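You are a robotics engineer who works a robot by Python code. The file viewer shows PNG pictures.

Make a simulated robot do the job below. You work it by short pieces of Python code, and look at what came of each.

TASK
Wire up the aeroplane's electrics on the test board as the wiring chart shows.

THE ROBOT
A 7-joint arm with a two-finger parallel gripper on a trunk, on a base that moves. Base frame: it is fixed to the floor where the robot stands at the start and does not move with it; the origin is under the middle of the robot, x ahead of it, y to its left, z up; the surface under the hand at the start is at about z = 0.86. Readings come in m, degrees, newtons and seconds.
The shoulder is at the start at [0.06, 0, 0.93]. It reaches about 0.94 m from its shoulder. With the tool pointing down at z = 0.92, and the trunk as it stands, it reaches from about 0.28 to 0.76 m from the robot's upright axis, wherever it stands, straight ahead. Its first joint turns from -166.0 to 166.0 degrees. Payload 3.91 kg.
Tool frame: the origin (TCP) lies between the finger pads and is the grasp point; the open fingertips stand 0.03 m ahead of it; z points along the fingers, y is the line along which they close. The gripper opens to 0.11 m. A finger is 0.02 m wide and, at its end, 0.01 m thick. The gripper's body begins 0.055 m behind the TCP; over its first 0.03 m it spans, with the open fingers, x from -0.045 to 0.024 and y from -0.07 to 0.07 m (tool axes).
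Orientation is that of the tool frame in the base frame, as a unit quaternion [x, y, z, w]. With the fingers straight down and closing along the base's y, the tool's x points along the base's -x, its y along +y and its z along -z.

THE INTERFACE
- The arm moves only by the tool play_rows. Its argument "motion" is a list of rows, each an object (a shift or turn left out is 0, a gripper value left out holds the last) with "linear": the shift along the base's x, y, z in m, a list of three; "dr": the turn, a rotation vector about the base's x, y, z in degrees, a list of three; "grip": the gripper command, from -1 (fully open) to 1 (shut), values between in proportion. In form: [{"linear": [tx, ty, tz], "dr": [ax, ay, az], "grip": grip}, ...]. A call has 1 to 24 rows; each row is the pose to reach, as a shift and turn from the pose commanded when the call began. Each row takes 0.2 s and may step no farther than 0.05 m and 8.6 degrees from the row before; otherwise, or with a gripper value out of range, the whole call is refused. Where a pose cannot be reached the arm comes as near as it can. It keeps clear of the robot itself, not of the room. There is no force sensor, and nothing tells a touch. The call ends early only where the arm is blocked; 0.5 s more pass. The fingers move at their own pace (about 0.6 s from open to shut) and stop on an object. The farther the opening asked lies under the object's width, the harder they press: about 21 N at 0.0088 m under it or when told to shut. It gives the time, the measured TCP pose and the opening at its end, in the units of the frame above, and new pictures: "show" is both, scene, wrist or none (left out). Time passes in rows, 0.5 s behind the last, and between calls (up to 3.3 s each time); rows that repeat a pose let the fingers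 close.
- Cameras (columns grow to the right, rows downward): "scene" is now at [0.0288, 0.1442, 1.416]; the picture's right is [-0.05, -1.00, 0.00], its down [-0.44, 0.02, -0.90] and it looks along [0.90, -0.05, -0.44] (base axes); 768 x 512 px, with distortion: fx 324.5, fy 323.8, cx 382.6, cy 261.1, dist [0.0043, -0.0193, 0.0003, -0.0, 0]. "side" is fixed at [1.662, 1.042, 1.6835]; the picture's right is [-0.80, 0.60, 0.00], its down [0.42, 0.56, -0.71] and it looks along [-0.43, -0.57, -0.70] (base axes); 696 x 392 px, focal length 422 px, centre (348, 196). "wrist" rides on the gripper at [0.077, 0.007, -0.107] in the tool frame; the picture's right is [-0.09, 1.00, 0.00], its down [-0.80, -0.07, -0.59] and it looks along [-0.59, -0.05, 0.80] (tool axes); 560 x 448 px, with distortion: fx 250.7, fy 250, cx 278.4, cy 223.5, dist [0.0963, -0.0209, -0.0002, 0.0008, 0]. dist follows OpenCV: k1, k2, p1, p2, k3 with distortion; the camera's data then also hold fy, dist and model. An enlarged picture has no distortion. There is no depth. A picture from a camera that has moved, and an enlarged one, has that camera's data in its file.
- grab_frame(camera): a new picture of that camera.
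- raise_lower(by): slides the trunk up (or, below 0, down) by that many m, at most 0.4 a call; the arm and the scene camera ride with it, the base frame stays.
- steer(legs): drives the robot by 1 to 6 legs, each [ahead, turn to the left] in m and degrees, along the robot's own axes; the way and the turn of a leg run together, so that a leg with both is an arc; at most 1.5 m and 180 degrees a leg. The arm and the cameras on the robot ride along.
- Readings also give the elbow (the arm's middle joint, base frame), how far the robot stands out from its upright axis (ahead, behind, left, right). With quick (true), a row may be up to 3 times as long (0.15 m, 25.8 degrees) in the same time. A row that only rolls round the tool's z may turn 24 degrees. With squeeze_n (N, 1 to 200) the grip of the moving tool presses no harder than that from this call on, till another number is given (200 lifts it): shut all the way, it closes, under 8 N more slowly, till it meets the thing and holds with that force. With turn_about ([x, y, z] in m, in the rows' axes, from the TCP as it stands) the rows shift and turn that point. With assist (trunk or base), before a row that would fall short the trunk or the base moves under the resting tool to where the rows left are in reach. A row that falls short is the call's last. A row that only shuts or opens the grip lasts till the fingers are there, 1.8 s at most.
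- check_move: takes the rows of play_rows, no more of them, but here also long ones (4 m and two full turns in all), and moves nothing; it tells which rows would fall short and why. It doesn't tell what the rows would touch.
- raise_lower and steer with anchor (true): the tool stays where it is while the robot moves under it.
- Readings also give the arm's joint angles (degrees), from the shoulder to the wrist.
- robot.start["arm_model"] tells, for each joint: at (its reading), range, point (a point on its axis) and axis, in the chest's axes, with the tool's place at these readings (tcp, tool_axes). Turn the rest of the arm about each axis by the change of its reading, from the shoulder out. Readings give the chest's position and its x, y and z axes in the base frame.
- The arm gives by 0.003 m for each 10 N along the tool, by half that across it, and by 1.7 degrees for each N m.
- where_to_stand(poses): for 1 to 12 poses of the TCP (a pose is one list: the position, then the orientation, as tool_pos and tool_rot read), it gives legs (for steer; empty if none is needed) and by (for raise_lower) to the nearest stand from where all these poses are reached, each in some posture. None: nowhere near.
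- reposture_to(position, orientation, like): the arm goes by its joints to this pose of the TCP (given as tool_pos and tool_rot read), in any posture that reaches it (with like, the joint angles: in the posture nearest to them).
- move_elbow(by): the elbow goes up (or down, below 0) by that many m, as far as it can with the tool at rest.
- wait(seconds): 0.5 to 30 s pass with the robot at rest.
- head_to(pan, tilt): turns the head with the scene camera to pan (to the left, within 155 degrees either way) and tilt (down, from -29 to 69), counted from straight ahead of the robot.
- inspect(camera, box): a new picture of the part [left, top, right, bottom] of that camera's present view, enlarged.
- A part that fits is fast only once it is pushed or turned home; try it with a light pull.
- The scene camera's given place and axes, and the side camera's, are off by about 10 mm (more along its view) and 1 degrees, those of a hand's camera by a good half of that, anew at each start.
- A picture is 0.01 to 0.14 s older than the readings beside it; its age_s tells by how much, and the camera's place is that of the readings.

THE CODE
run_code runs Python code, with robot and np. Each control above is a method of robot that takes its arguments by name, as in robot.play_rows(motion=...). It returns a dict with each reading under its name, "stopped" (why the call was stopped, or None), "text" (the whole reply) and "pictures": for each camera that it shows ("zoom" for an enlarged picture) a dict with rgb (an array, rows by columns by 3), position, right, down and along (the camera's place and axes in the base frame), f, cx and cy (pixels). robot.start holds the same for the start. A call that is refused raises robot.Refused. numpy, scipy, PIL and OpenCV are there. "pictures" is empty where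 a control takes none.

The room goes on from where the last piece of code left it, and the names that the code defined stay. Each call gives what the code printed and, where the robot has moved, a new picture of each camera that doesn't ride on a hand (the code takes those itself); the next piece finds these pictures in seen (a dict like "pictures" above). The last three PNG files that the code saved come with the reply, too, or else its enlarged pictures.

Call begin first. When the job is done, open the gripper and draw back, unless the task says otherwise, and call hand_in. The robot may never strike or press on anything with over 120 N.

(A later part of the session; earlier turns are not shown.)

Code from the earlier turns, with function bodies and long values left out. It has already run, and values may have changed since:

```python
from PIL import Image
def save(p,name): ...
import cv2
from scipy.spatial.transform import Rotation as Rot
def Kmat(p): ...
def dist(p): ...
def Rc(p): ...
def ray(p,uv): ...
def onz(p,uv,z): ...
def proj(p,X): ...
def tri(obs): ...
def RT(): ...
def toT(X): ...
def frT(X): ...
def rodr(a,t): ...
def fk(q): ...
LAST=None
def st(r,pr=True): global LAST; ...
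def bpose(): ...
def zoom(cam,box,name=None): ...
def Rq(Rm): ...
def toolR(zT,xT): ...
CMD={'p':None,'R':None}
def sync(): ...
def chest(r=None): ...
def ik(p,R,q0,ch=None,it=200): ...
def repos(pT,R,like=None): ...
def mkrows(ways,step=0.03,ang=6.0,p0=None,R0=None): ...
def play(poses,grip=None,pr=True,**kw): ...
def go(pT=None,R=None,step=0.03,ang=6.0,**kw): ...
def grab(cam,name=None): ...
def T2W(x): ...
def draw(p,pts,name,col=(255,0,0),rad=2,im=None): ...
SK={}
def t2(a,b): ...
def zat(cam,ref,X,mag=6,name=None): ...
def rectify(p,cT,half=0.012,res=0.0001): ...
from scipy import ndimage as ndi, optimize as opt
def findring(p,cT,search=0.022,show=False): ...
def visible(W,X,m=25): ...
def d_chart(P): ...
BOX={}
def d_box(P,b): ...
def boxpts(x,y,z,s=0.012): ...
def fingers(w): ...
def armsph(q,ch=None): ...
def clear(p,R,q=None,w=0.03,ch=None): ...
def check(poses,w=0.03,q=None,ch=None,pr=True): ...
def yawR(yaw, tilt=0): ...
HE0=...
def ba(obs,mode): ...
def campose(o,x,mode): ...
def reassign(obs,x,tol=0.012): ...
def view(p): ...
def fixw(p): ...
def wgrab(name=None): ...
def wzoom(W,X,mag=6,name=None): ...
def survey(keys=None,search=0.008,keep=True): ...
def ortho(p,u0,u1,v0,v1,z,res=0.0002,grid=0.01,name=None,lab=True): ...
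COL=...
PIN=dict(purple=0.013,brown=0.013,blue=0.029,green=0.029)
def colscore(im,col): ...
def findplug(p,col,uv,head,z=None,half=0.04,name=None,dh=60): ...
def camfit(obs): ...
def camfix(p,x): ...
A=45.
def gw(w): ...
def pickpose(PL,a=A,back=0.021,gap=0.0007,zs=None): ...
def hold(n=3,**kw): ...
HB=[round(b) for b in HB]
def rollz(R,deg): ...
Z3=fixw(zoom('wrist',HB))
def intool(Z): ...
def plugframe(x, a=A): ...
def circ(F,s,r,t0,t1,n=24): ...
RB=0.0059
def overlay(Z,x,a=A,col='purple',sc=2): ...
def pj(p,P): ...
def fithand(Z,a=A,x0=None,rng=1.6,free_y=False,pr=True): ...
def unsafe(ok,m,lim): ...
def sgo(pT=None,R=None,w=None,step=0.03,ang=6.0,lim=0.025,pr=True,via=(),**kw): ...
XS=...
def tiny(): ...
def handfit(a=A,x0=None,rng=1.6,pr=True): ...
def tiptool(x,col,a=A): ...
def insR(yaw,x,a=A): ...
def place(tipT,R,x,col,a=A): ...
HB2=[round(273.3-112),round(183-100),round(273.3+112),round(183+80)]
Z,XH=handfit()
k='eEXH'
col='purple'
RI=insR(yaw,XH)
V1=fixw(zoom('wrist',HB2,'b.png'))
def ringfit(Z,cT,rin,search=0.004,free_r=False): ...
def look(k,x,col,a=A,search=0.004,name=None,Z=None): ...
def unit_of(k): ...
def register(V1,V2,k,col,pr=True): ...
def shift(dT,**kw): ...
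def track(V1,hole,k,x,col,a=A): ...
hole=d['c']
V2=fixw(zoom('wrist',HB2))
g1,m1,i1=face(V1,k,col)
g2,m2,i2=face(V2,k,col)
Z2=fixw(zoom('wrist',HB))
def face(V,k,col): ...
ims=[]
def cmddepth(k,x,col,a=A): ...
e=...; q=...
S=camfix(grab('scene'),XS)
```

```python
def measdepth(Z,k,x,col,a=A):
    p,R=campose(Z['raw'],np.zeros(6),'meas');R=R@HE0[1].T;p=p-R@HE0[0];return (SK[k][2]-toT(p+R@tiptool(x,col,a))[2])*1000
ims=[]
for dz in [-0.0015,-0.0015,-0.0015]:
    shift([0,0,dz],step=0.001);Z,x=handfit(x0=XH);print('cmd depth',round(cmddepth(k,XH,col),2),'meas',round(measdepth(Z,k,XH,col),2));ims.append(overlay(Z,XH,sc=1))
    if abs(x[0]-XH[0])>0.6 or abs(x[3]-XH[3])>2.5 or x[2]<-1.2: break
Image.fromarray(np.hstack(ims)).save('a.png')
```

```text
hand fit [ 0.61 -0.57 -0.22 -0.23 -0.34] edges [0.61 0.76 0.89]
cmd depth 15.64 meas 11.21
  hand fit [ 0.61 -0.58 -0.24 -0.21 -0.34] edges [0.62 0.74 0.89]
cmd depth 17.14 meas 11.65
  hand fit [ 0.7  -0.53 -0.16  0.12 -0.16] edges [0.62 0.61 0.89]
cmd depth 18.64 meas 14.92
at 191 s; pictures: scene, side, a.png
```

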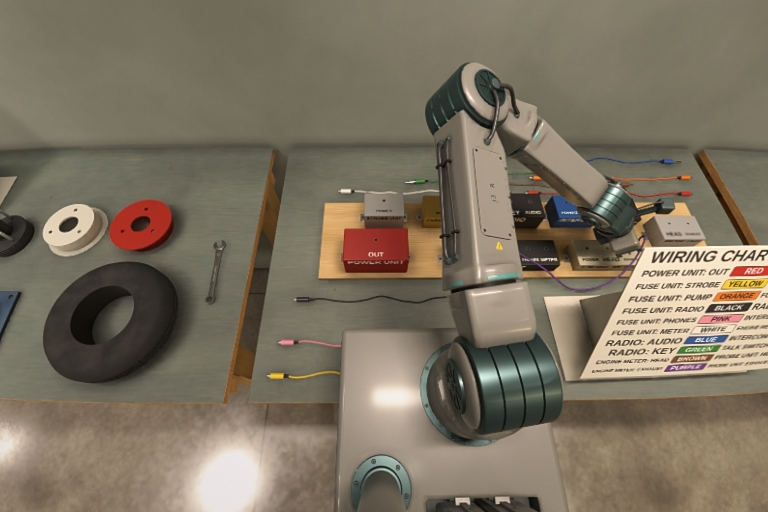

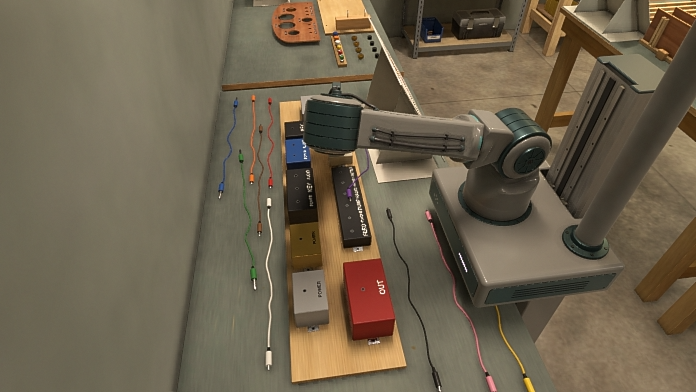

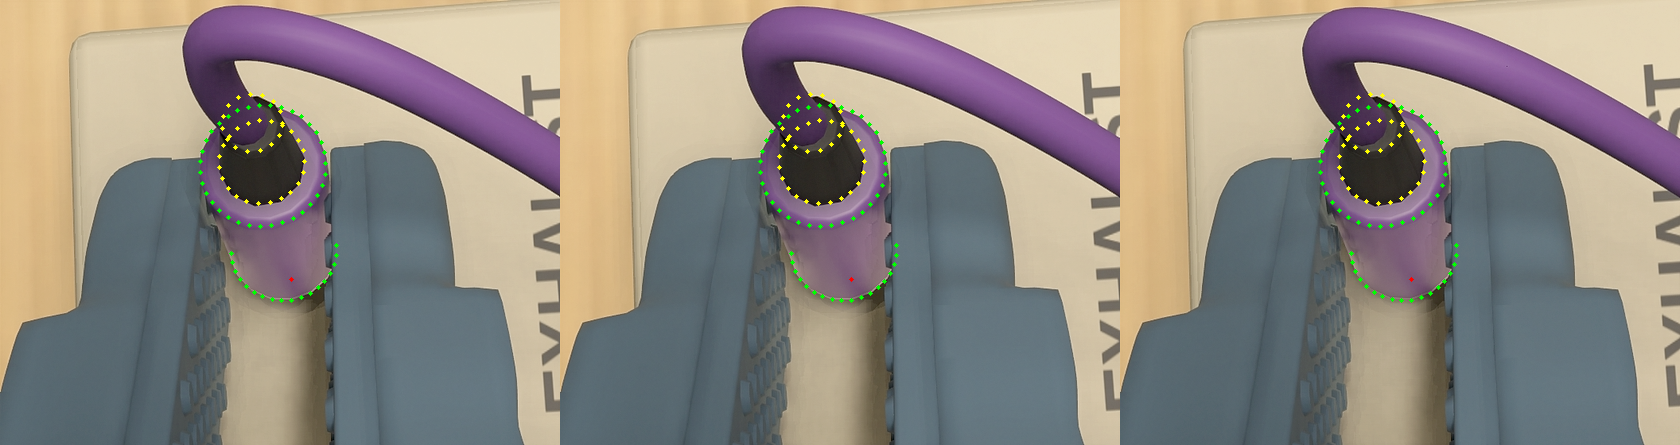

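```python
def register(V1,V2,k,col,pr=True):
    g1,m1,_=face(V1,k,col);g2,m2,_=face(V2,k,col);I,J=np.nonzero(m1&m2&(np.abs(g1)>3))
    if len(I)<300: print('  reg: too little');return np.zeros(3),0
    a=g1[I,J];b_=BOX[unit_of(k)];u1=b_[1]+0.002;v1=min(b_[3]+0.002,SK[k][1]+0.07);C=toT(V2['position']);ci,cj=(u1-C[0])/0.0002,(v1-C[1])/0.0002;Dz=C[2]-SK[k][2]
    hi,hj=(u1-SK[k][0])/0.0002,(v1-SK[k][1])/0.0002
    def warp(x,I,J):
        s=1+x[2]/1000/Dz;t=x[3]*0.002;di,dj=I-hi,J-hj;return hi+x[0]+s*di-t*dj,hj+x[1]+s*dj+t*di
    def cost(x):
        b=ndi.map_coordinates(g2,warp(x,I,J),order=1,mode='nearest');return np.mean(np.minimum(np.abs(a-b)/(np.abs(a)+3),1.0))+0.001*(x[2]**2+x[3]**2)/4
    G=[(cost((i,j,0,0)),i,j) for i in range(-14,15,2) for j in range(-14,15,2)];_,i,j=min(G);x0=np.array([i,j,0,0],float)
    o=opt.minimize(cost,x0,method='Nelder-Mead',options=dict(initial_simplex=np.vstack([x0,x0+np.eye(4)]),xatol=0.02,fatol=1e-5));x=o.x
    # the face looks larger by s: it is nearer by x[2] mm; move the hole along its ray to that height
    h=SK[k]+np.array([-x[0],-x[1],0])*0.0002;h=h+(C-h)*x[2]/1000/Dz
    return h-SK[k],1-o.fun
def track(V1,hole,k,x,col,a=A,pr=True):
    V2=fixw(zoom('wrist',HB2));s,q=register(V1,V2,k,col);tp=toT(V2['tool'][0]+V2['tool'][1]@tiptool(x,col,a));e=hole+s-tp
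    if pr: print('  cmd depth',round(cmddepth(k,x,col,a),2),'meas',round(measdepth(V2,k,x,col,a),2),'tracked hole-tip',np.round(e*1000,2),'q',round(q,2))
    return e,q
e,q=track(V1,hole,k,XH,col)
for dz in [-0.0012,-0.0012]:
    shift([0,0,dz],step=0.001);Z,x=handfit(x0=XH);e,q=track(V1,hole,k,XH,col)
    if abs(x[0]-XH[0])>0.6 or abs(x[3]-XH[3])>2.5 or x[2]<-1.2: break
Image.fromarray(overlay(Z,XH,sc=1)).save('a.png')
```

```text
cmd depth 18.64 meas 14.92 tracked hole-tip [-0.46  0.28 13.55] q 0.72
  hand fit [ 0.7  -0.58 -0.01  0.02 -0.32] edges [0.62 0.68 0.89]
  cmd depth 19.84 meas 16.31 tracked hole-tip [-0.46  0.29 14.8 ] q 0.71
  hand fit [ 0.63 -0.57 -0.26 -0.02 -0.32] edges [0.62 0.76 0.89]
  cmd depth 21.04 meas 16.07 tracked hole-tip [-0.49  0.27 15.41] q 0.73
at 192 s; pictures: scene, side, a.png
```

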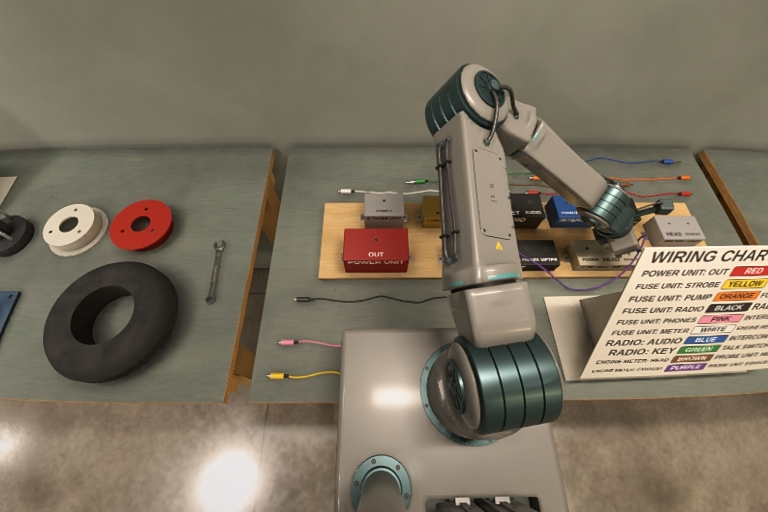

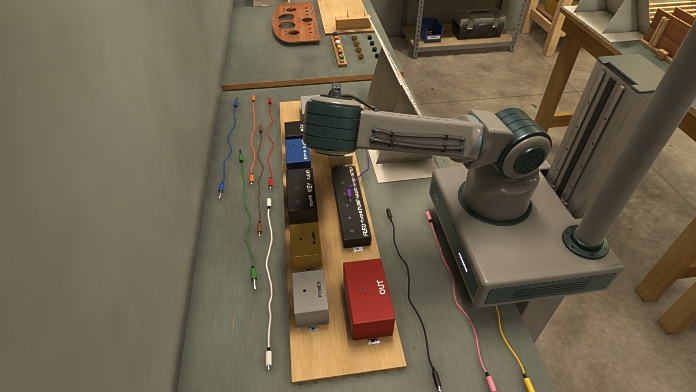

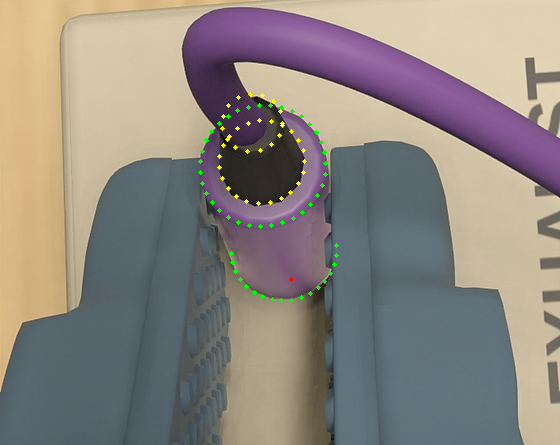

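```python
for dz in [-0.0012,-0.0012]:
    shift([0,0,dz],step=0.001);Z,x=handfit(x0=XH);e,q=track(V1,hole,k,XH,col)
    if abs(x[0]-XH[0])>0.6 or abs(x[3]-XH[3])>2.5 or x[2]<-1.2: break
im1=overlay(Z,XH,sc=1)
dep=e[2]*1000
shift([0,0,(cmddepth(k,XH,col)-dep)/1000],step=0.002);Z,x=handfit(x0=XH);e,q=track(V1,hole,k,XH,col)
shift([0,0,0.0015],step=0.001);Z,x=handfit(x0=XH);e,q=track(V1,hole,k,XH,col)
Image.fromarray(np.hstack([im1,overlay(Z,XH,sc=1)])).save('a.png')
```

```text
hand fit [ 0.63 -0.57 -0.28  0.02 -0.32] edges [0.62 0.76 0.89]
  cmd depth 22.24 meas 16.26 tracked hole-tip [-0.51  0.28 15.43] q 0.71
  hand fit [ 0.68 -0.59 -0.11  0.01 -0.35] edges [0.61 0.76 0.89]
  cmd depth 23.44 meas 16.07 tracked hole-tip [-0.53  0.28 15.4 ] q 0.72
  hand fit [ 0.66 -0.58 -0.08  0.01 -0.3 ] edges [0.62 0.76 0.89]
  cmd depth 15.4 meas 16.3 tracked hole-tip [-0.49  0.24 15.48] q 0.75
  hand fit [ 0.67 -0.58 -0.1   0.04 -0.3 ] edges [0.62 0.76 0.89]
  cmd depth 13.9 meas 16.23 tracked hole-tip [-0.48  0.22 15.51] q 0.75
at 194 s; pictures: scene, side, a.png
```

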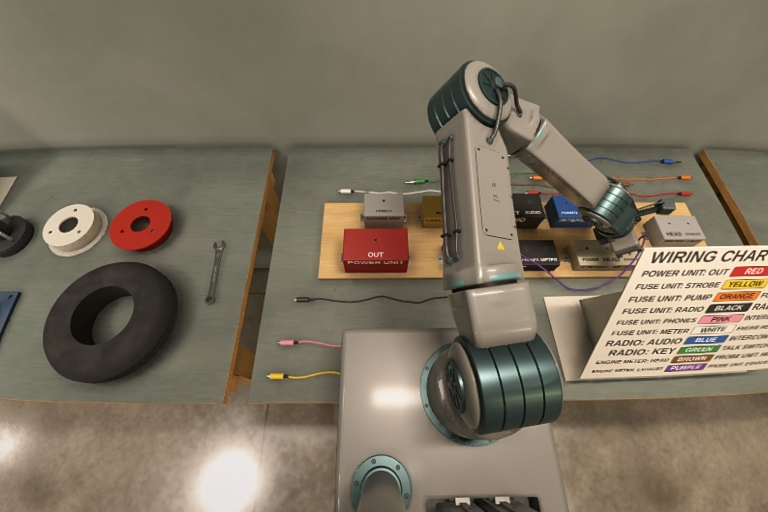

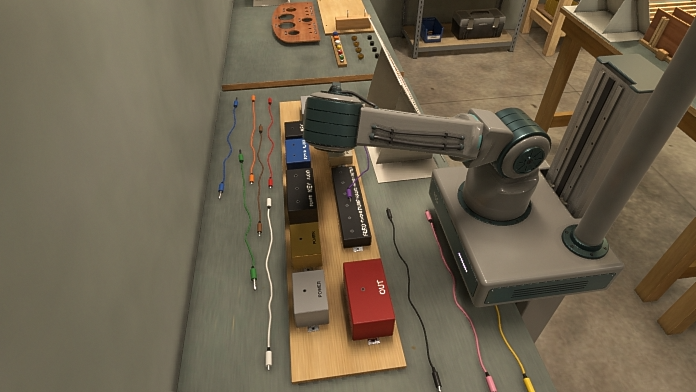

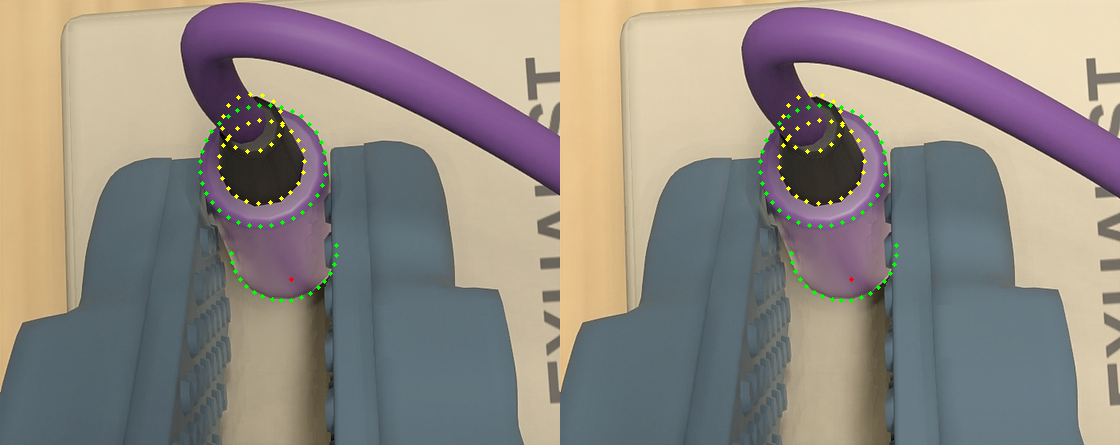

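```python
shift([0,0,-0.0018],step=0.002);hold(3,grip=gw(0.028),pr=False)
def back(dist,up=0.0,**kw): return sgo(toT(CMD['p']-CMD['R'][:,2]*dist)+[0,0,up],None,**kw)
back(0.035,step=0.01,pr=False);back(0.04,0.06,step=0.02)
W=wgrab('a.png');S=camfix(grab('scene'),XS);Zs=camfix(zat('scene',S,frT(SK[k]+[0,0,0.02]),6,'b.png'),XS)
wzoom(W,frT(SK[k]+[0,0,0.015]),5,'c.png');
```

```text
t 198.4 stop None T [0.349  0.4484 1.0516] w 0.0277 q [-9.0, 38.3, -54.5, 126.5, -73.8, 7.0, -49.4] base [-0.032   0.8254] 0.0 chest z 1.1616 elb [0.2809 0.8333 1.4445]
   clear {'h_chart': 0.066}
at 198 s; pictures: scene, side, a.png, b.png, c.png
```

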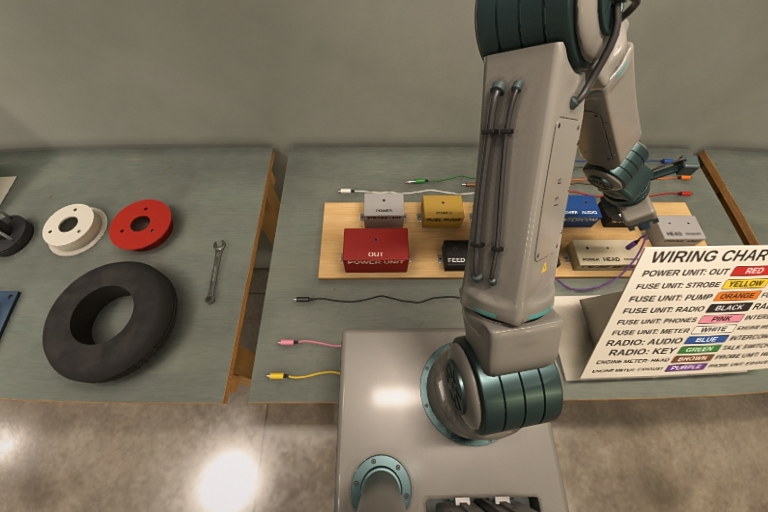

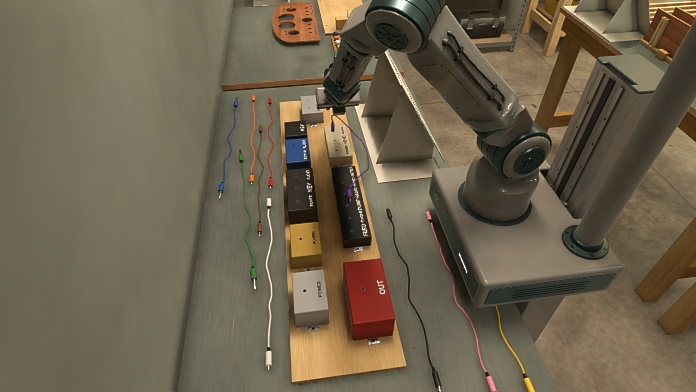

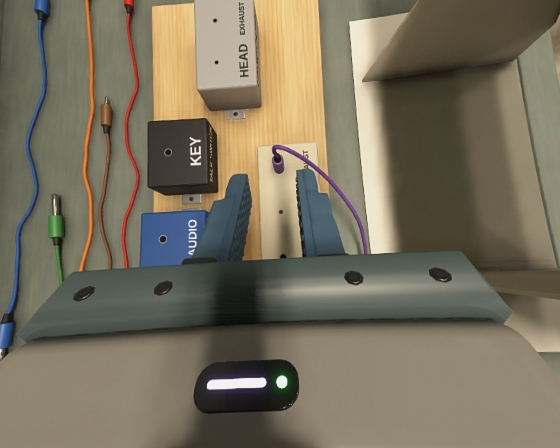

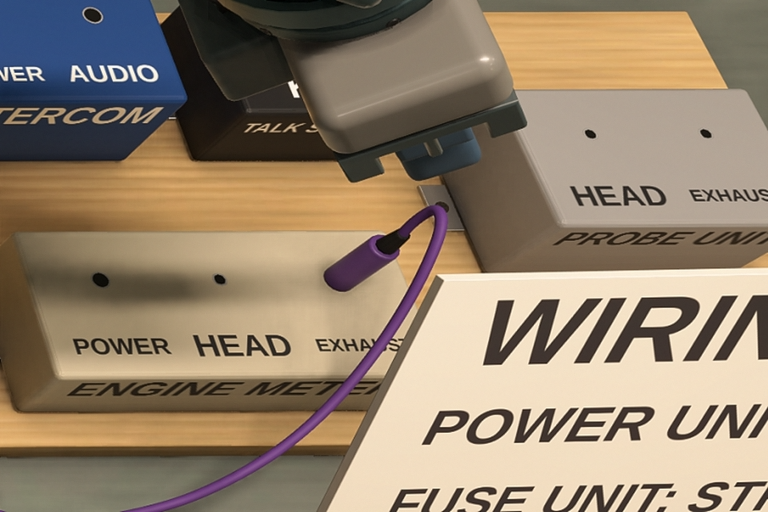

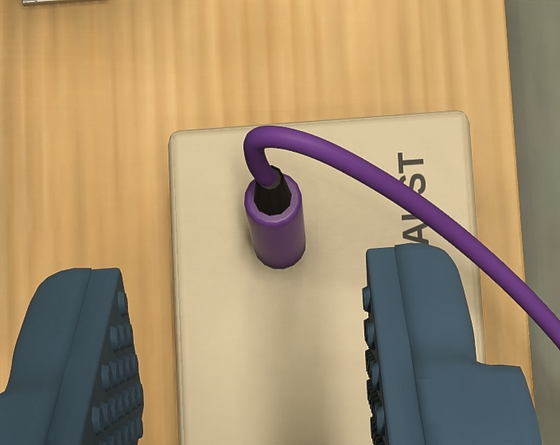

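```python
PIN.update(purple=0.014,brown=0.014)
for k_ in ['ePOWER','eHEAD','eEXH']: SK[k_]=SK[k_]+[0,0,-0.0008]
sgo([0.345,0.60,1.08],yawR(90,40),pr=False)
sgo([0.345,0.72,1.04],yawR(90,30))
W=wgrab('b.png');Z=wzoom(W,frT([0.335,0.675,0.9137]),3)
PL=findplug(Z,'purple',(0.335,0.675),90,z=0.9137);i1=PL['im'];print(toT(W['position']))
sgo([0.345,0.66,1.03],yawR(90,-5))
W=wgrab();Z=wzoom(W,frT([0.335,0.675,0.9137]),3);print(toT(W['position']))
PL2=findplug(Z,'purple',(0.335,0.675),90,z=0.9137)
Image.fromarray(np.hstack([i1,PL2['im']])).save('a.png')
```

```text
t 201.5 stop None T [0.3446 0.7193 1.04  ] w 0.0277 q [-28.0, 17.0, -31.3, 140.1, -44.1, 31.4, -52.8] base [-0.032   0.8254] 0.0 chest z 1.1616 elb [0.163  0.8762 1.5148]
   clear {}
  plug purple 0.3409 0.6687 head 87.6 fit 0.87
[0.3336 0.7077 1.1718]
t 203.1 stop None T [0.3438 0.6596 1.0317] w 0.0277 q [24.4, 17.6, -6.3, 130.7, 11.4, 34.7, -129.8] base [-0.032   0.8254] 0.0 chest z 1.1616 elb [0.1588 0.7583 1.5104]
   clear {'h_chart': 0.075}
[0.3341 0.5743 1.1315]
  plug purple 0.341 0.6697 head 88.0 fit 0.88
at 203 s; pictures: scene, side, b.png, a.png
```

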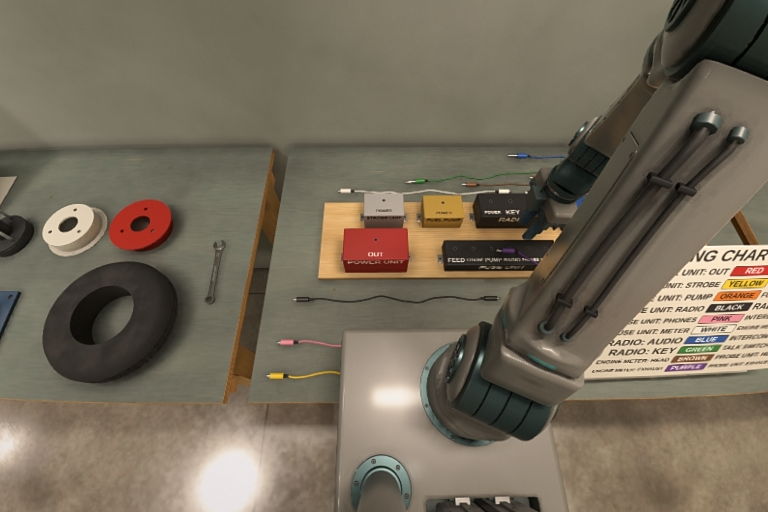

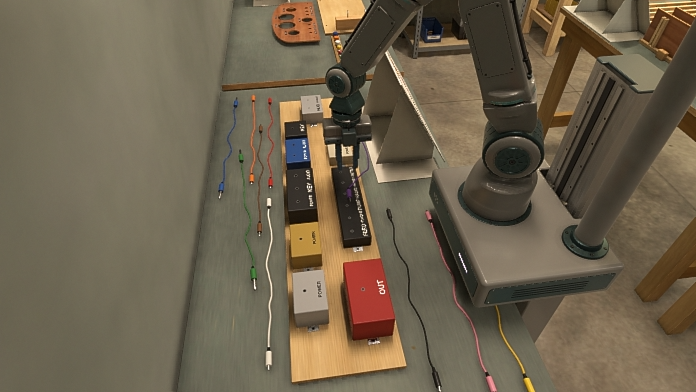

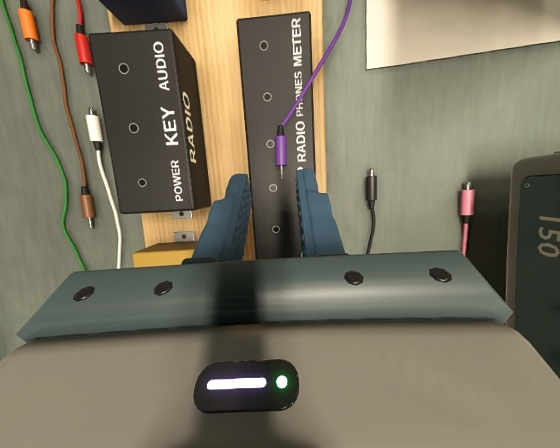

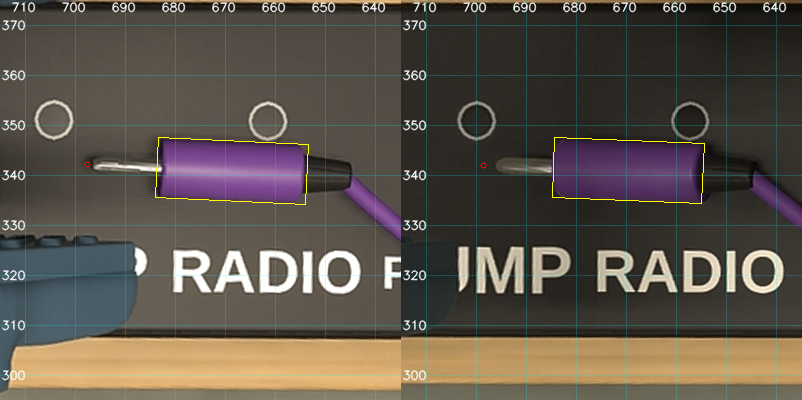

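```python
Rseat=RI;hole_tool=plugframe(XH)[0]+plugframe(XH)[1]*0.012+Rseat.T@(RT()@e)
ZSEAT=None
def plugframe(x,a=A):
    sa,ca=np.sin(np.radians(a)),np.cos(np.radians(a));d=np.array([-sa,0,ca]);n=np.array([ca,0,sa]);y=np.array([0,1.,0])
    c=np.array([0.01,0,0.03])-n*0.0052+d*0.006
    c=c+(n*x[0]+y*x[1]+d*x[2])/1000;d2=d+n*np.tan(np.radians(x[3]))+y*np.tan(np.radians(x[4]));d2/=np.linalg.norm(d2)
    n2=n-d2*(n@d2);n2/=np.linalg.norm(n2);return c+d2*0.014,d2,n2,np.cross(d2,n2)
CURV=[(-0.027,0.0059,-100,100,40,1.0),(-0.001,0.0059,125,235,30,1.5),(-0.028,0.004,80,280,30,0.8)]
def overlay(Z,x,a=A,col='purple',sc=1):
    p=intool(Z);F=plugframe(x,a);im=cv2.resize(Z['rgb'],None,fx=sc,fy=sc,interpolation=cv2.INTER_CUBIC)
    im=(255*(im/255.)**0.7).astype(np.uint8)
    for P,c in [(circ(F,-0.027,RB,0,360,24),(0,255,0)),(circ(F,-0.001,RB,90,270,12),(0,255,0)),(circ(F,-0.028,0.004,0,360,16),(255,255,0)),(tiptool(x,col,a)[None],(255,0,0))]:
        for u in np.atleast_2d(proj(p,P)): cv2.circle(im,(int(round((u[0]+.5)*sc-.5)),int(round((u[1]+.5)*sc-.5))),1,c,-1)
    return im
XH0=np.array([0.5,-0.55,-1.0,-1.0,-0.3])
x=fithand(Z3);F=plugframe(x);print('hole - front centre (d,n,y) mm',[(hole_tool-F[0])@v*1000 for v in F[1:]])
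PL['c']=(PL['c']+PL2['c'])/2;PL['h']=87.8
pT,R=pickpose(PL,gap=0.0012)
ok,m,q=check(mkrows([(frT(pT+[0,0,0.07]),R),(frT(pT),R)]))
sgo(pT+[0.01,0,0.08],yawR(88,-25),ang=4)
```

```text
hand fit [ 0.36 -0.56 -1.14 -1.85 -0.74] edges [0.55 0.82 0.9 ]
hole - front centre (d,n,y) mm [np.float64(-1.3606889789455276), np.float64(0.2646906797350115), np.float64(0.4353240498931633)]
  check ik True jm 9 q [  49.   45.    3.  116.   34.   58. -163.] {'h_chart': 0.039, 'h_wall': 0.352, 'h_tab': 0.081, 'f_tab': 0.049, 'h_box': 0.033, 'f_box': 0.001, 'a_chart': 0.05, 'a_wall': 0.366, 'a_box': 0.085}
t 204.7 stop None T [0.3497 0.648  1.0177] w 0.0277 q [39.4, 26.6, 0.0, 122.7, 26.4, 49.8, -148.2] base [-0.032   0.8254] 0.0 chest z 1.1616 elb [0.1821 0.6952 1.4837]
   clear {'h_chart': 0.065, 'f_box': 0.078}
at 205 s; pictures: scene, side
```

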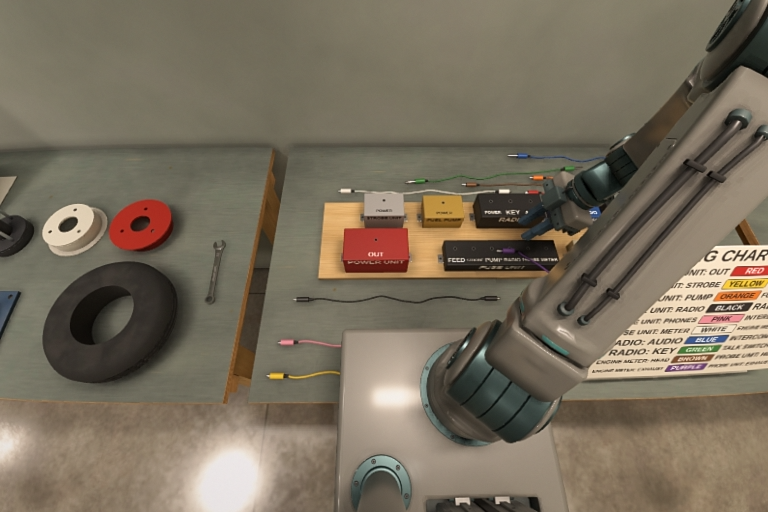

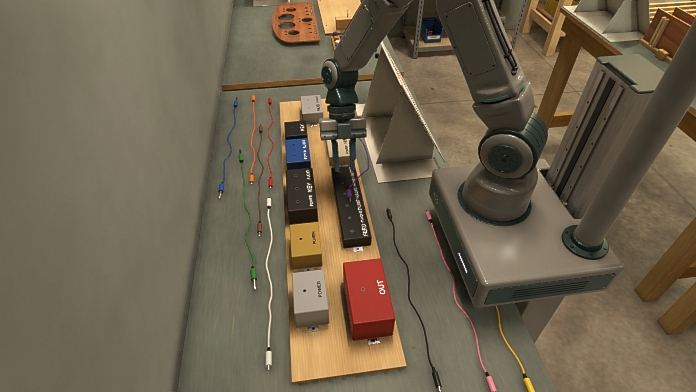

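```python
HL=0.0145
def plugframe(x,a=A):
    sa,ca=np.sin(np.radians(a)),np.cos(np.radians(a));d=np.array([-sa,0,ca]);n=np.array([ca,0,sa]);y=np.array([0,1.,0])
    c=np.array([0.01,0,0.03])-n*0.0052+d*0.006
    c=c+(n*x[0]+y*x[1]+d*x[2])/1000;d2=d+n*np.tan(np.radians(x[3]))+y*np.tan(np.radians(x[4]));d2/=np.linalg.norm(d2)
    n2=n-d2*(n@d2);n2/=np.linalg.norm(n2);return c+d2*HL,d2,n2,np.cross(d2,n2)
CURV=[(-0.028,0.0059,-100,100,40,1.0),(-0.001,0.0059,125,235,30,1.5),(-0.029,0.004,80,280,30,0.8)]
def overlay(Z,x,a=A,col='purple',sc=1):
    p=intool(Z);F=plugframe(x,a);im=cv2.resize(Z['rgb'],None,fx=sc,fy=sc,interpolation=cv2.INTER_CUBIC)
    im=(255*(im/255.)**0.7).astype(np.uint8)
    for P,c in [(circ(F,-0.028,RB,0,360,24),(0,255,0)),(circ(F,-0.001,RB,90,270,12),(0,255,0)),(circ(F,-0.029,0.004,0,360,16),(255,255,0)),(tiptool(x,col,a)[None],(255,0,0))]:
        for u in np.atleast_2d(proj(p,P)): cv2.circle(im,(int(round((u[0]+.5)*sc-.5)),int(round((u[1]+.5)*sc-.5))),1,c,-1)
    return im
BIAS=np.array([0.0,0.0003])
def tiptool(x,col,a=A):
    F=plugframe(x,a);return F[0]+F[1]*(PIN.get(col,0.0095)-0.002)+F[2]*BIAS[0]+F[3]*BIAS[1]
XH0=np.array([0.4,-0.55,-0.5,-0.8,-0.3])
sgo(pT+[0,0,0.05],R,ang=4,step=0.015,grip=gw(0.028))
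sgo(pT+[0,0,0.012],R,step=0.01)
sgo(pT+[0,0,0.001],R,step=0.004)
Z=fixw(zoom('wrist',HB));Image.fromarray(overlay(Z,XH0)).save('a.png')
```

```text
t 206.7 stop None T [0.3406 0.6494 0.9874] w 0.0277 q [49.4, 38.7, 3.9, 117.0, 32.6, 62.8, -158.8] base [-0.032   0.8254] 0.0 chest z 1.1615 elb [0.1984 0.6211 1.4355]
   clear {'h_chart': 0.046, 'f_box': 0.051, 'a_chart': 0.054}
t 208.3 stop None T [0.3399 0.6498 0.9501] w 0.0277 q [49.8, 43.8, 4.5, 116.4, 33.2, 58.8, -161.1] base [-0.032   0.8254] 0.0 chest z 1.1615 elb [0.2139 0.6029 1.409 ]
   clear {'h_chart': 0.04, 'f_tab': 0.061, 'h_box': 0.045, 'f_box': 0.013, 'a_chart': 0.048}
t 209.2 stop None T [0.3391 0.6502 0.9372] w 0.0277 q [50.0, 45.4, 4.7, 116.0, 33.4, 57.6, -161.7] base [-0.032   0.8254] 0.0 chest z 1.1615 elb [0.2173 0.601  1.402 ]
   clear {'h_chart': 0.039, 'f_tab': 0.05, 'h_box': 0.034, 'f_box': 0.002, 'a_chart': 0.047}
at 209 s; pictures: scene, side, a.png
```

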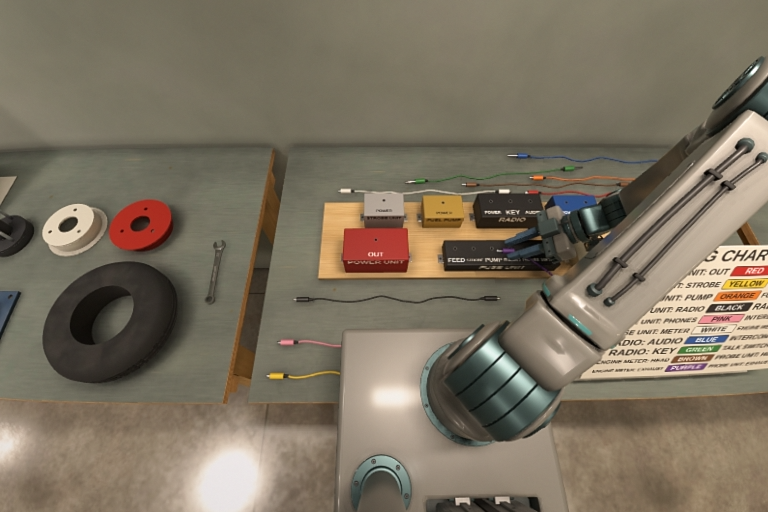

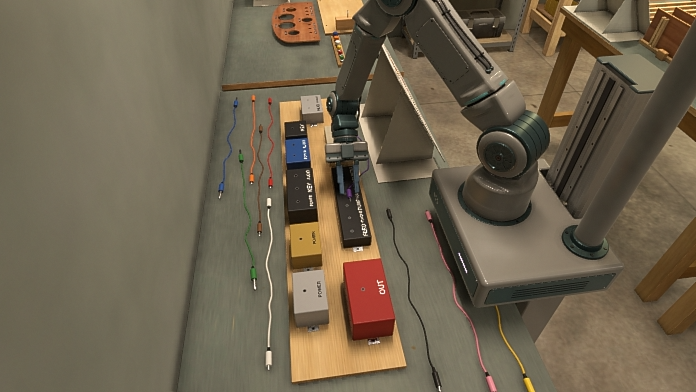

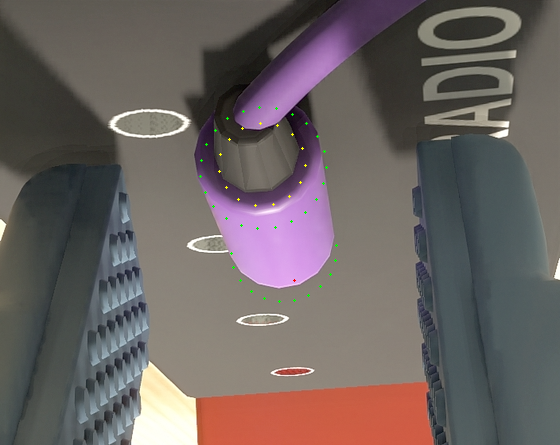

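```python
def settle_grasp(a=A,target=0.55,maxdown=0.003):
    Z=fixw(zoom('wrist',HB));x=fithand(Z,a,XH0+[1.0,0,0,0,0],rng=2.0,free_y=True)
    dn=np.clip((x[0]-target)/1000,-0.002,maxdown);dy=np.clip((x[1]+0.55)/1000,-0.003,0.003)
    go(toT(CMD['p']+CMD['R'][:,1]*dy)+[0,0,-dn],None,step=0.003,pr=False);hold(4,grip=1,pr=False)
    Z2,x=handfit(a);print('  width',LAST['width']);return Z,Z2,x
Za_,Zb_,XH=settle_grasp()
sgo(toT(CMD['p'])+[0.005,-0.01,0.06],None,step=0.012,pr=False)
sgo([0.38,0.60,1.08],yawR(90,0),ang=5,pr=False)
sgo([0.41,0.53,1.10],yawR(90,45),ang=5)
Z,XH=handfit();Image.fromarray(np.hstack([overlay(Zb_,XH),overlay(Z,XH)])).save('a.png');W=wgrab('b.png')
```

```text
hand fit [ 2.04 -0.96 -0.02 -0.58  0.02] edges [0.53 0.84 0.69]
  hand fit [ 0.21 -0.49 -0.48 -0.22 -0.24] edges [0.57 0.84 0.64]
  width 0.0107
t 218.4 stop None T [0.4094 0.5301 1.0994] w 0.0107 q [-9.5, 25.1, -36.6, 122.2, -58.1, 31.3, -62.6] base [-0.032   0.8254] 0.0 chest z 1.1632 elb [0.2172 0.8322 1.4936]
   clear {}
  hand fit [ 0.56 -0.57  0.32 -0.58 -0.48] edges [0.59 0.77 0.89]
at 218 s; pictures: scene, side, a.png, b.png
```

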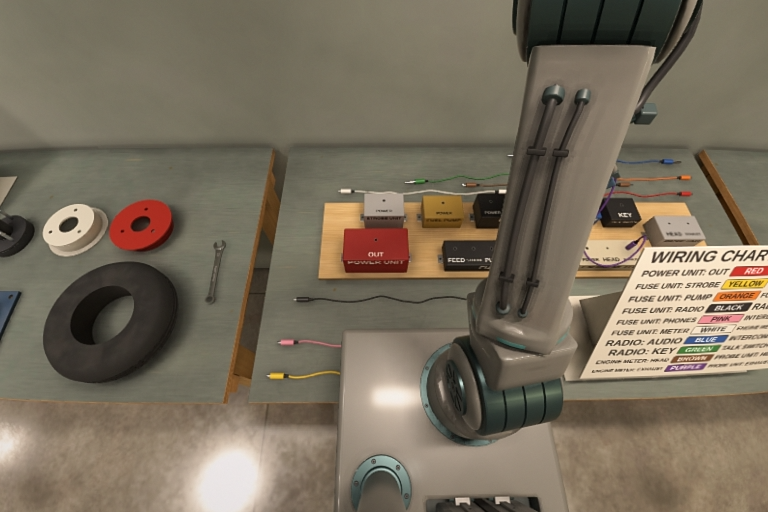

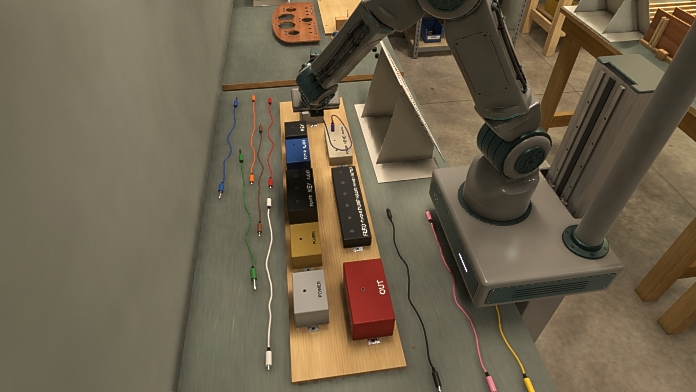

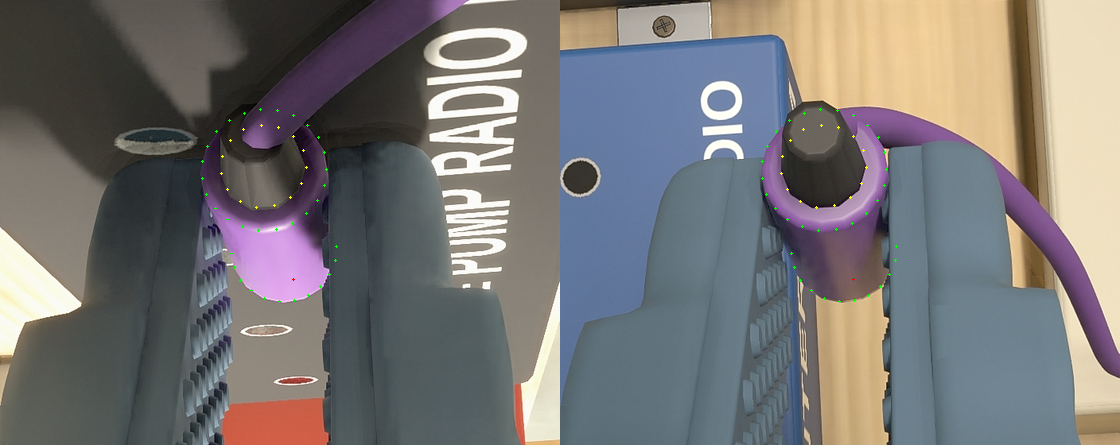

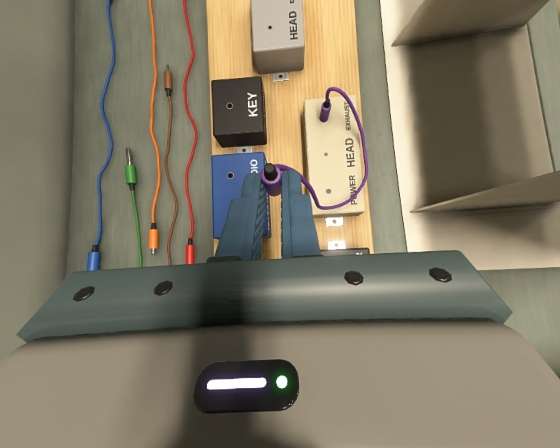

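```python
RI=insR(90,XH)
sgo([0.39,0.46,1.22],RI,step=0.02,pr=False)
sgo([0.37,0.33,1.25],RI,step=0.02,pr=False)
sgo([0.37,0.20,1.19],RI,step=0.02,pr=False)
sgo([0.38,0.16,1.09],RI,step=0.02)
W=wgrab('a.png')
sgo([0.413,0.20,1.03],RI,step=0.015)
W=wgrab('b.png')
```

```text
t 226.7 stop None T [0.3809 0.1603 1.0902] w 0.0107 q [43.8, 50.4, -21.1, 72.5, -24.1, 23.5, -123.1] base [-0.032   0.8254] 0.0 chest z 1.1632 elb [0.2463 0.5972 1.3785]
   clear {}
t 228.4 stop None T [0.4125 0.2009 1.0312] w 0.0107 q [34.1, 55.2, -28.8, 77.9, -23.0, 17.8, -114.5] base [-0.032   0.8254] 0.0 chest z 1.1637 elb [0.2874 0.626  1.3538]
   clear {}
at 228 s; pictures: scene, side, a.png, b.png
```

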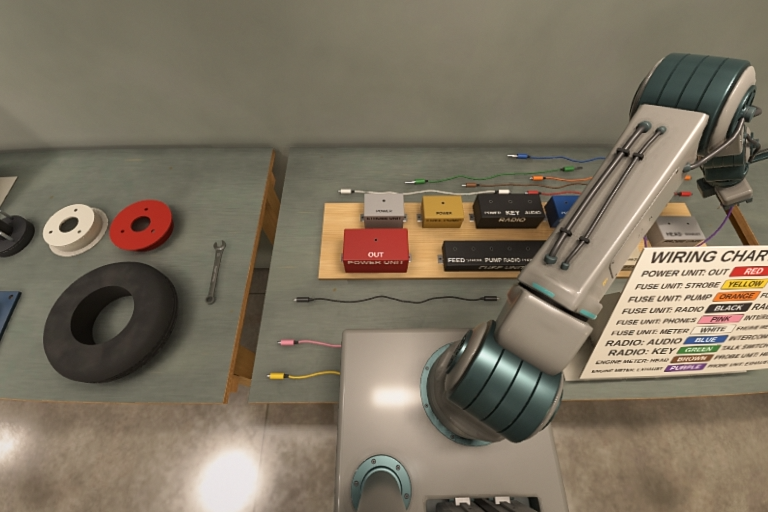

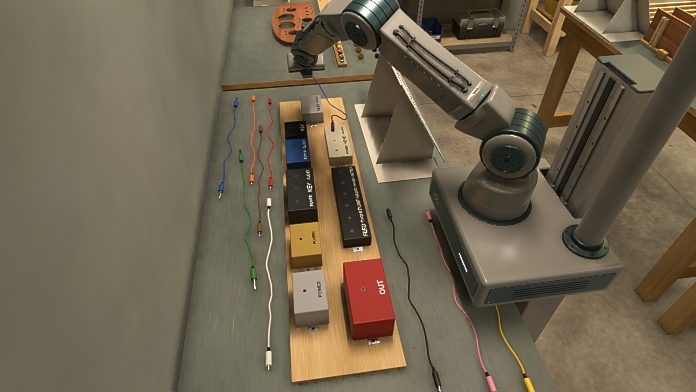

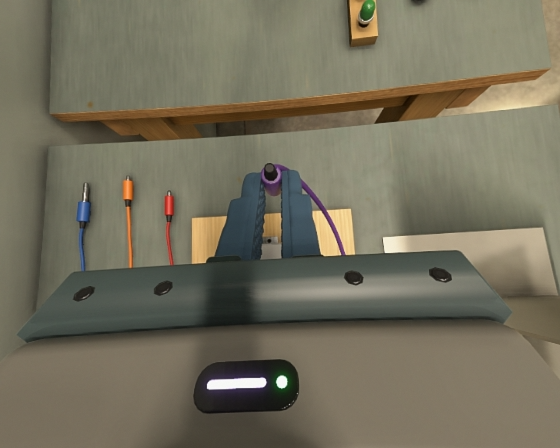

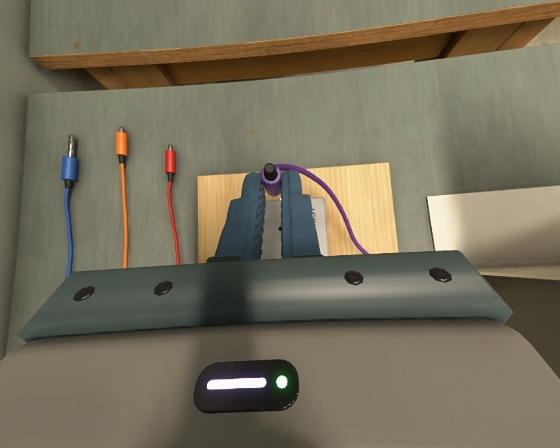

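```python
def insR(yaw,x,a=A): return yawR(yaw,a-(x[3]+0.5))
J={}
def align(k,col,yaw,a=A,off=0.007,search=0.004):
    Z,x=handfit(a);R=insR(yaw,x,a);hv=np.array([np.cos(np.radians(yaw)),np.sin(np.radians(yaw)),0])
    sgo(place(SK[k]-hv*off+[0,0,0.03],R,x,col,a),R,step=0.012,pr=False)
    sgo(place(SK[k]-hv*off+[0,0,0.009],R,x,col,a),R,step=0.006);hold(2,pr=False)
    Z,x=handfit(a,x0=x);d,tp,im,Z=look(k,x,col,a,search,Z=Z);V1=fixw(zoom('wrist',HB2))
    J.clear();J.update(k=k,col=col,a=a,x=x,V1=V1,hole=d['c'],yaw=yaw)
    Image.fromarray(np.hstack([im,V1['rgb']])).save('a.png')
    if d['score']<0.3: print('  hole not seen well');return False
    e=d['c']-tp;shift([e[0],e[1],e[2]+0.003],step=0.004);hold(2,pr=False)
    for i in range(3):
        e,q=trk()
        if q<0.5 or np.hypot(e[0],e[1])>0.0015: print('  tracking doubtful');return False
        if np.hypot(e[0],e[1])<0.00035: break
        shift([e[0]*0.7,e[1]*0.7,0]);hold(1,pr=False)
    return True
def trk(pr=True): return track(J['V1'],J['hole'],J['k'],J['x'],J['col'],J['a'],pr)
def seat(maxlag=8.5):
    k,col,a,x0=J['k'],J['col'],J['a'],J['x'];L=PIN.get(col,0.0095)*1000;hist=[];still=0;e,q=trk(False);dep=e[2]*1000
    for i in range(40):
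        cd=cmddepth(k,x0,col,a);stp=2.0 if (dep<4 or dep>L-6) else 3.5
        if cd-dep>4.5: stp=1.3
        shift([0,0,-stp/1000],step=0.0012);Z,x=handfit(a,x0=x0,pr=False);e,q=trk(False);md=measdepth(Z,k,x0,col,a);nd=e[2]*1000 if q>0.45 else md;cd=cmddepth(k,x0,col,a)
        hist.append('%.1f/%.1f/%.1f'%(cd,nd,md));still=still+1 if nd-dep<0.2 else 0;dep=nd
        moved=abs(x[0]-x0[0])>0.9 or abs(x[3]-x0[3])>3.5
        if moved or (cd-dep>3.5 and dep<3.0) or cd-dep>maxlag or (still>=2 and dep>L-1.5) or dep>L+4.5: break
    print('  cmd/tracked/meas:',' '.join(hist));print('  end: off',np.round(e*1000,2),'q',round(q,2),'hand change',np.round(x-x0,2),'still',still)
    im1=overlay(Z,x0,a,col);shift([0,0,(cd-dep)/1000],step=0.002);J['dep']=dep
    ok=(not moved) and still>=1 and L-1.5<dep<L+4.5
    if ok:
        shift([0,0,0.002],step=0.001);e2,q2=trk(False);print('  light pull of 2 mm: plug moved %.2f mm'%((e[2]-e2[2])*1000));shift([0,0,-0.002],step=0.001)
        ok=abs(e[2]-e2[2])<0.0005
    Image.fromarray(np.hstack([im1,zoom('wrist',HB2)['rgb']])).save('b.png');print('  seated' if ok else '  NOT SEATED');return ok
def release(w=0.028,d1=0.035,d2=0.04,up=0.06):
    hold(3,grip=gw(w),pr=False);back(d1,step=0.01,pr=False);back(d2,up,step=0.02)
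for k_ in ['tKEY','pHEAD','pEXH']: SK[k_]=SK[k_]+[-0.0012,-0.0007,0]
ok=align('pEXH','purple',90)
```

```text
hand fit [ 0.48 -0.58  0.08 -0.56 -0.71] edges [0.6  0.76 0.89]
t 230.8 stop None T [0.4117 0.213  0.9728] w 0.0107 q [30.8, 60.7, -32.5, 80.5, -23.0, 12.0, -108.8] base [-0.032   0.8254] 0.0 chest z 1.1637 elb [0.3138 0.6267 1.3195]
   clear {'h_box': 0.074, 'f_box': 0.027, 'a_chart': 0.071}
  hand fit [ 0.66 -0.59  0.5  -0.43 -0.61] edges [0.63 0.61 0.9 ]
  hole-SK [ 1.73 -0.8   0.  ] hole-tip [ 2.28  6.09 -8.44] score 0.58 r 2.04
  cmd depth -3.13 meas -2.81 tracked hole-tip [-0.47  0.03 -3.04] q 0.88
  cmd depth -3.13 meas -2.32 tracked hole-tip [ 0.57  0.17 -2.85] q 0.89
  cmd depth -3.13 meas -2.6 tracked hole-tip [-0.5   0.26 -2.65] q 0.88
at 235 s; pictures: scene, side, a.png
```

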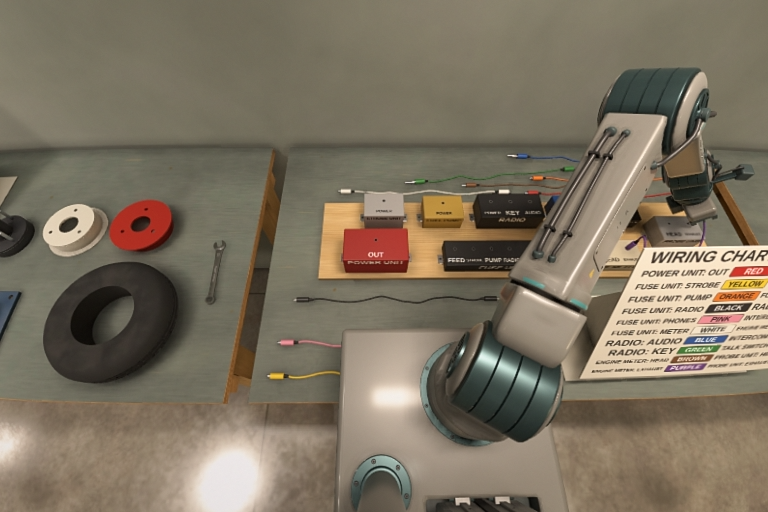

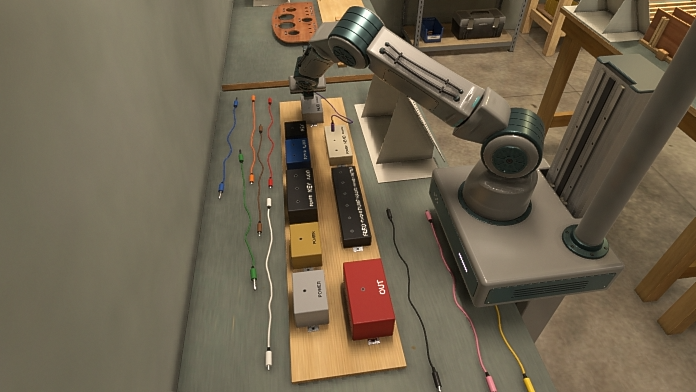

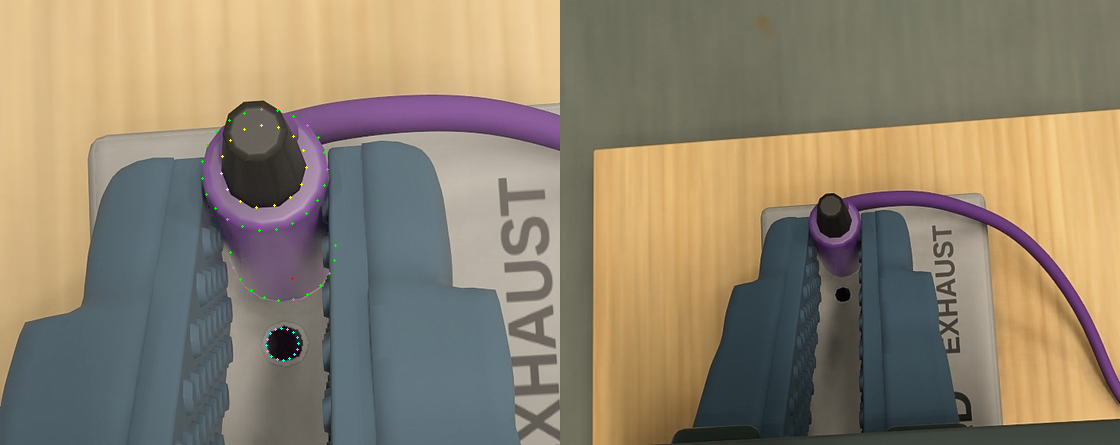

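```python
trk();ok=seat()
```

```text
cmd depth -3.13 meas -2.65 tracked hole-tip [-0.49  0.25 -2.73] q 0.88
  cmd/tracked/meas: -1.1/-1.2/-1.1 0.9/0.4/0.4 2.9/2.2/2.4 4.9/3.7/3.9 6.9/4.5/4.2 10.4/7.8/8.2 13.9/9.1/8.8 15.2/9.6/10.0 16.5/9.7/10.1 17.8/12.9/13.7 19.1/13.6/14.3 20.4/13.7/14.3 21.7/13.6/13.2
  end: off [ 0.51  0.31 13.64] q 0.81 hand change [-0.1   0.02 -0.05 -0.46 -0.21] still 2
  light pull of 2 mm: plug moved -0.15 mm
  seated
at 246 s; pictures: scene, side, b.png
```

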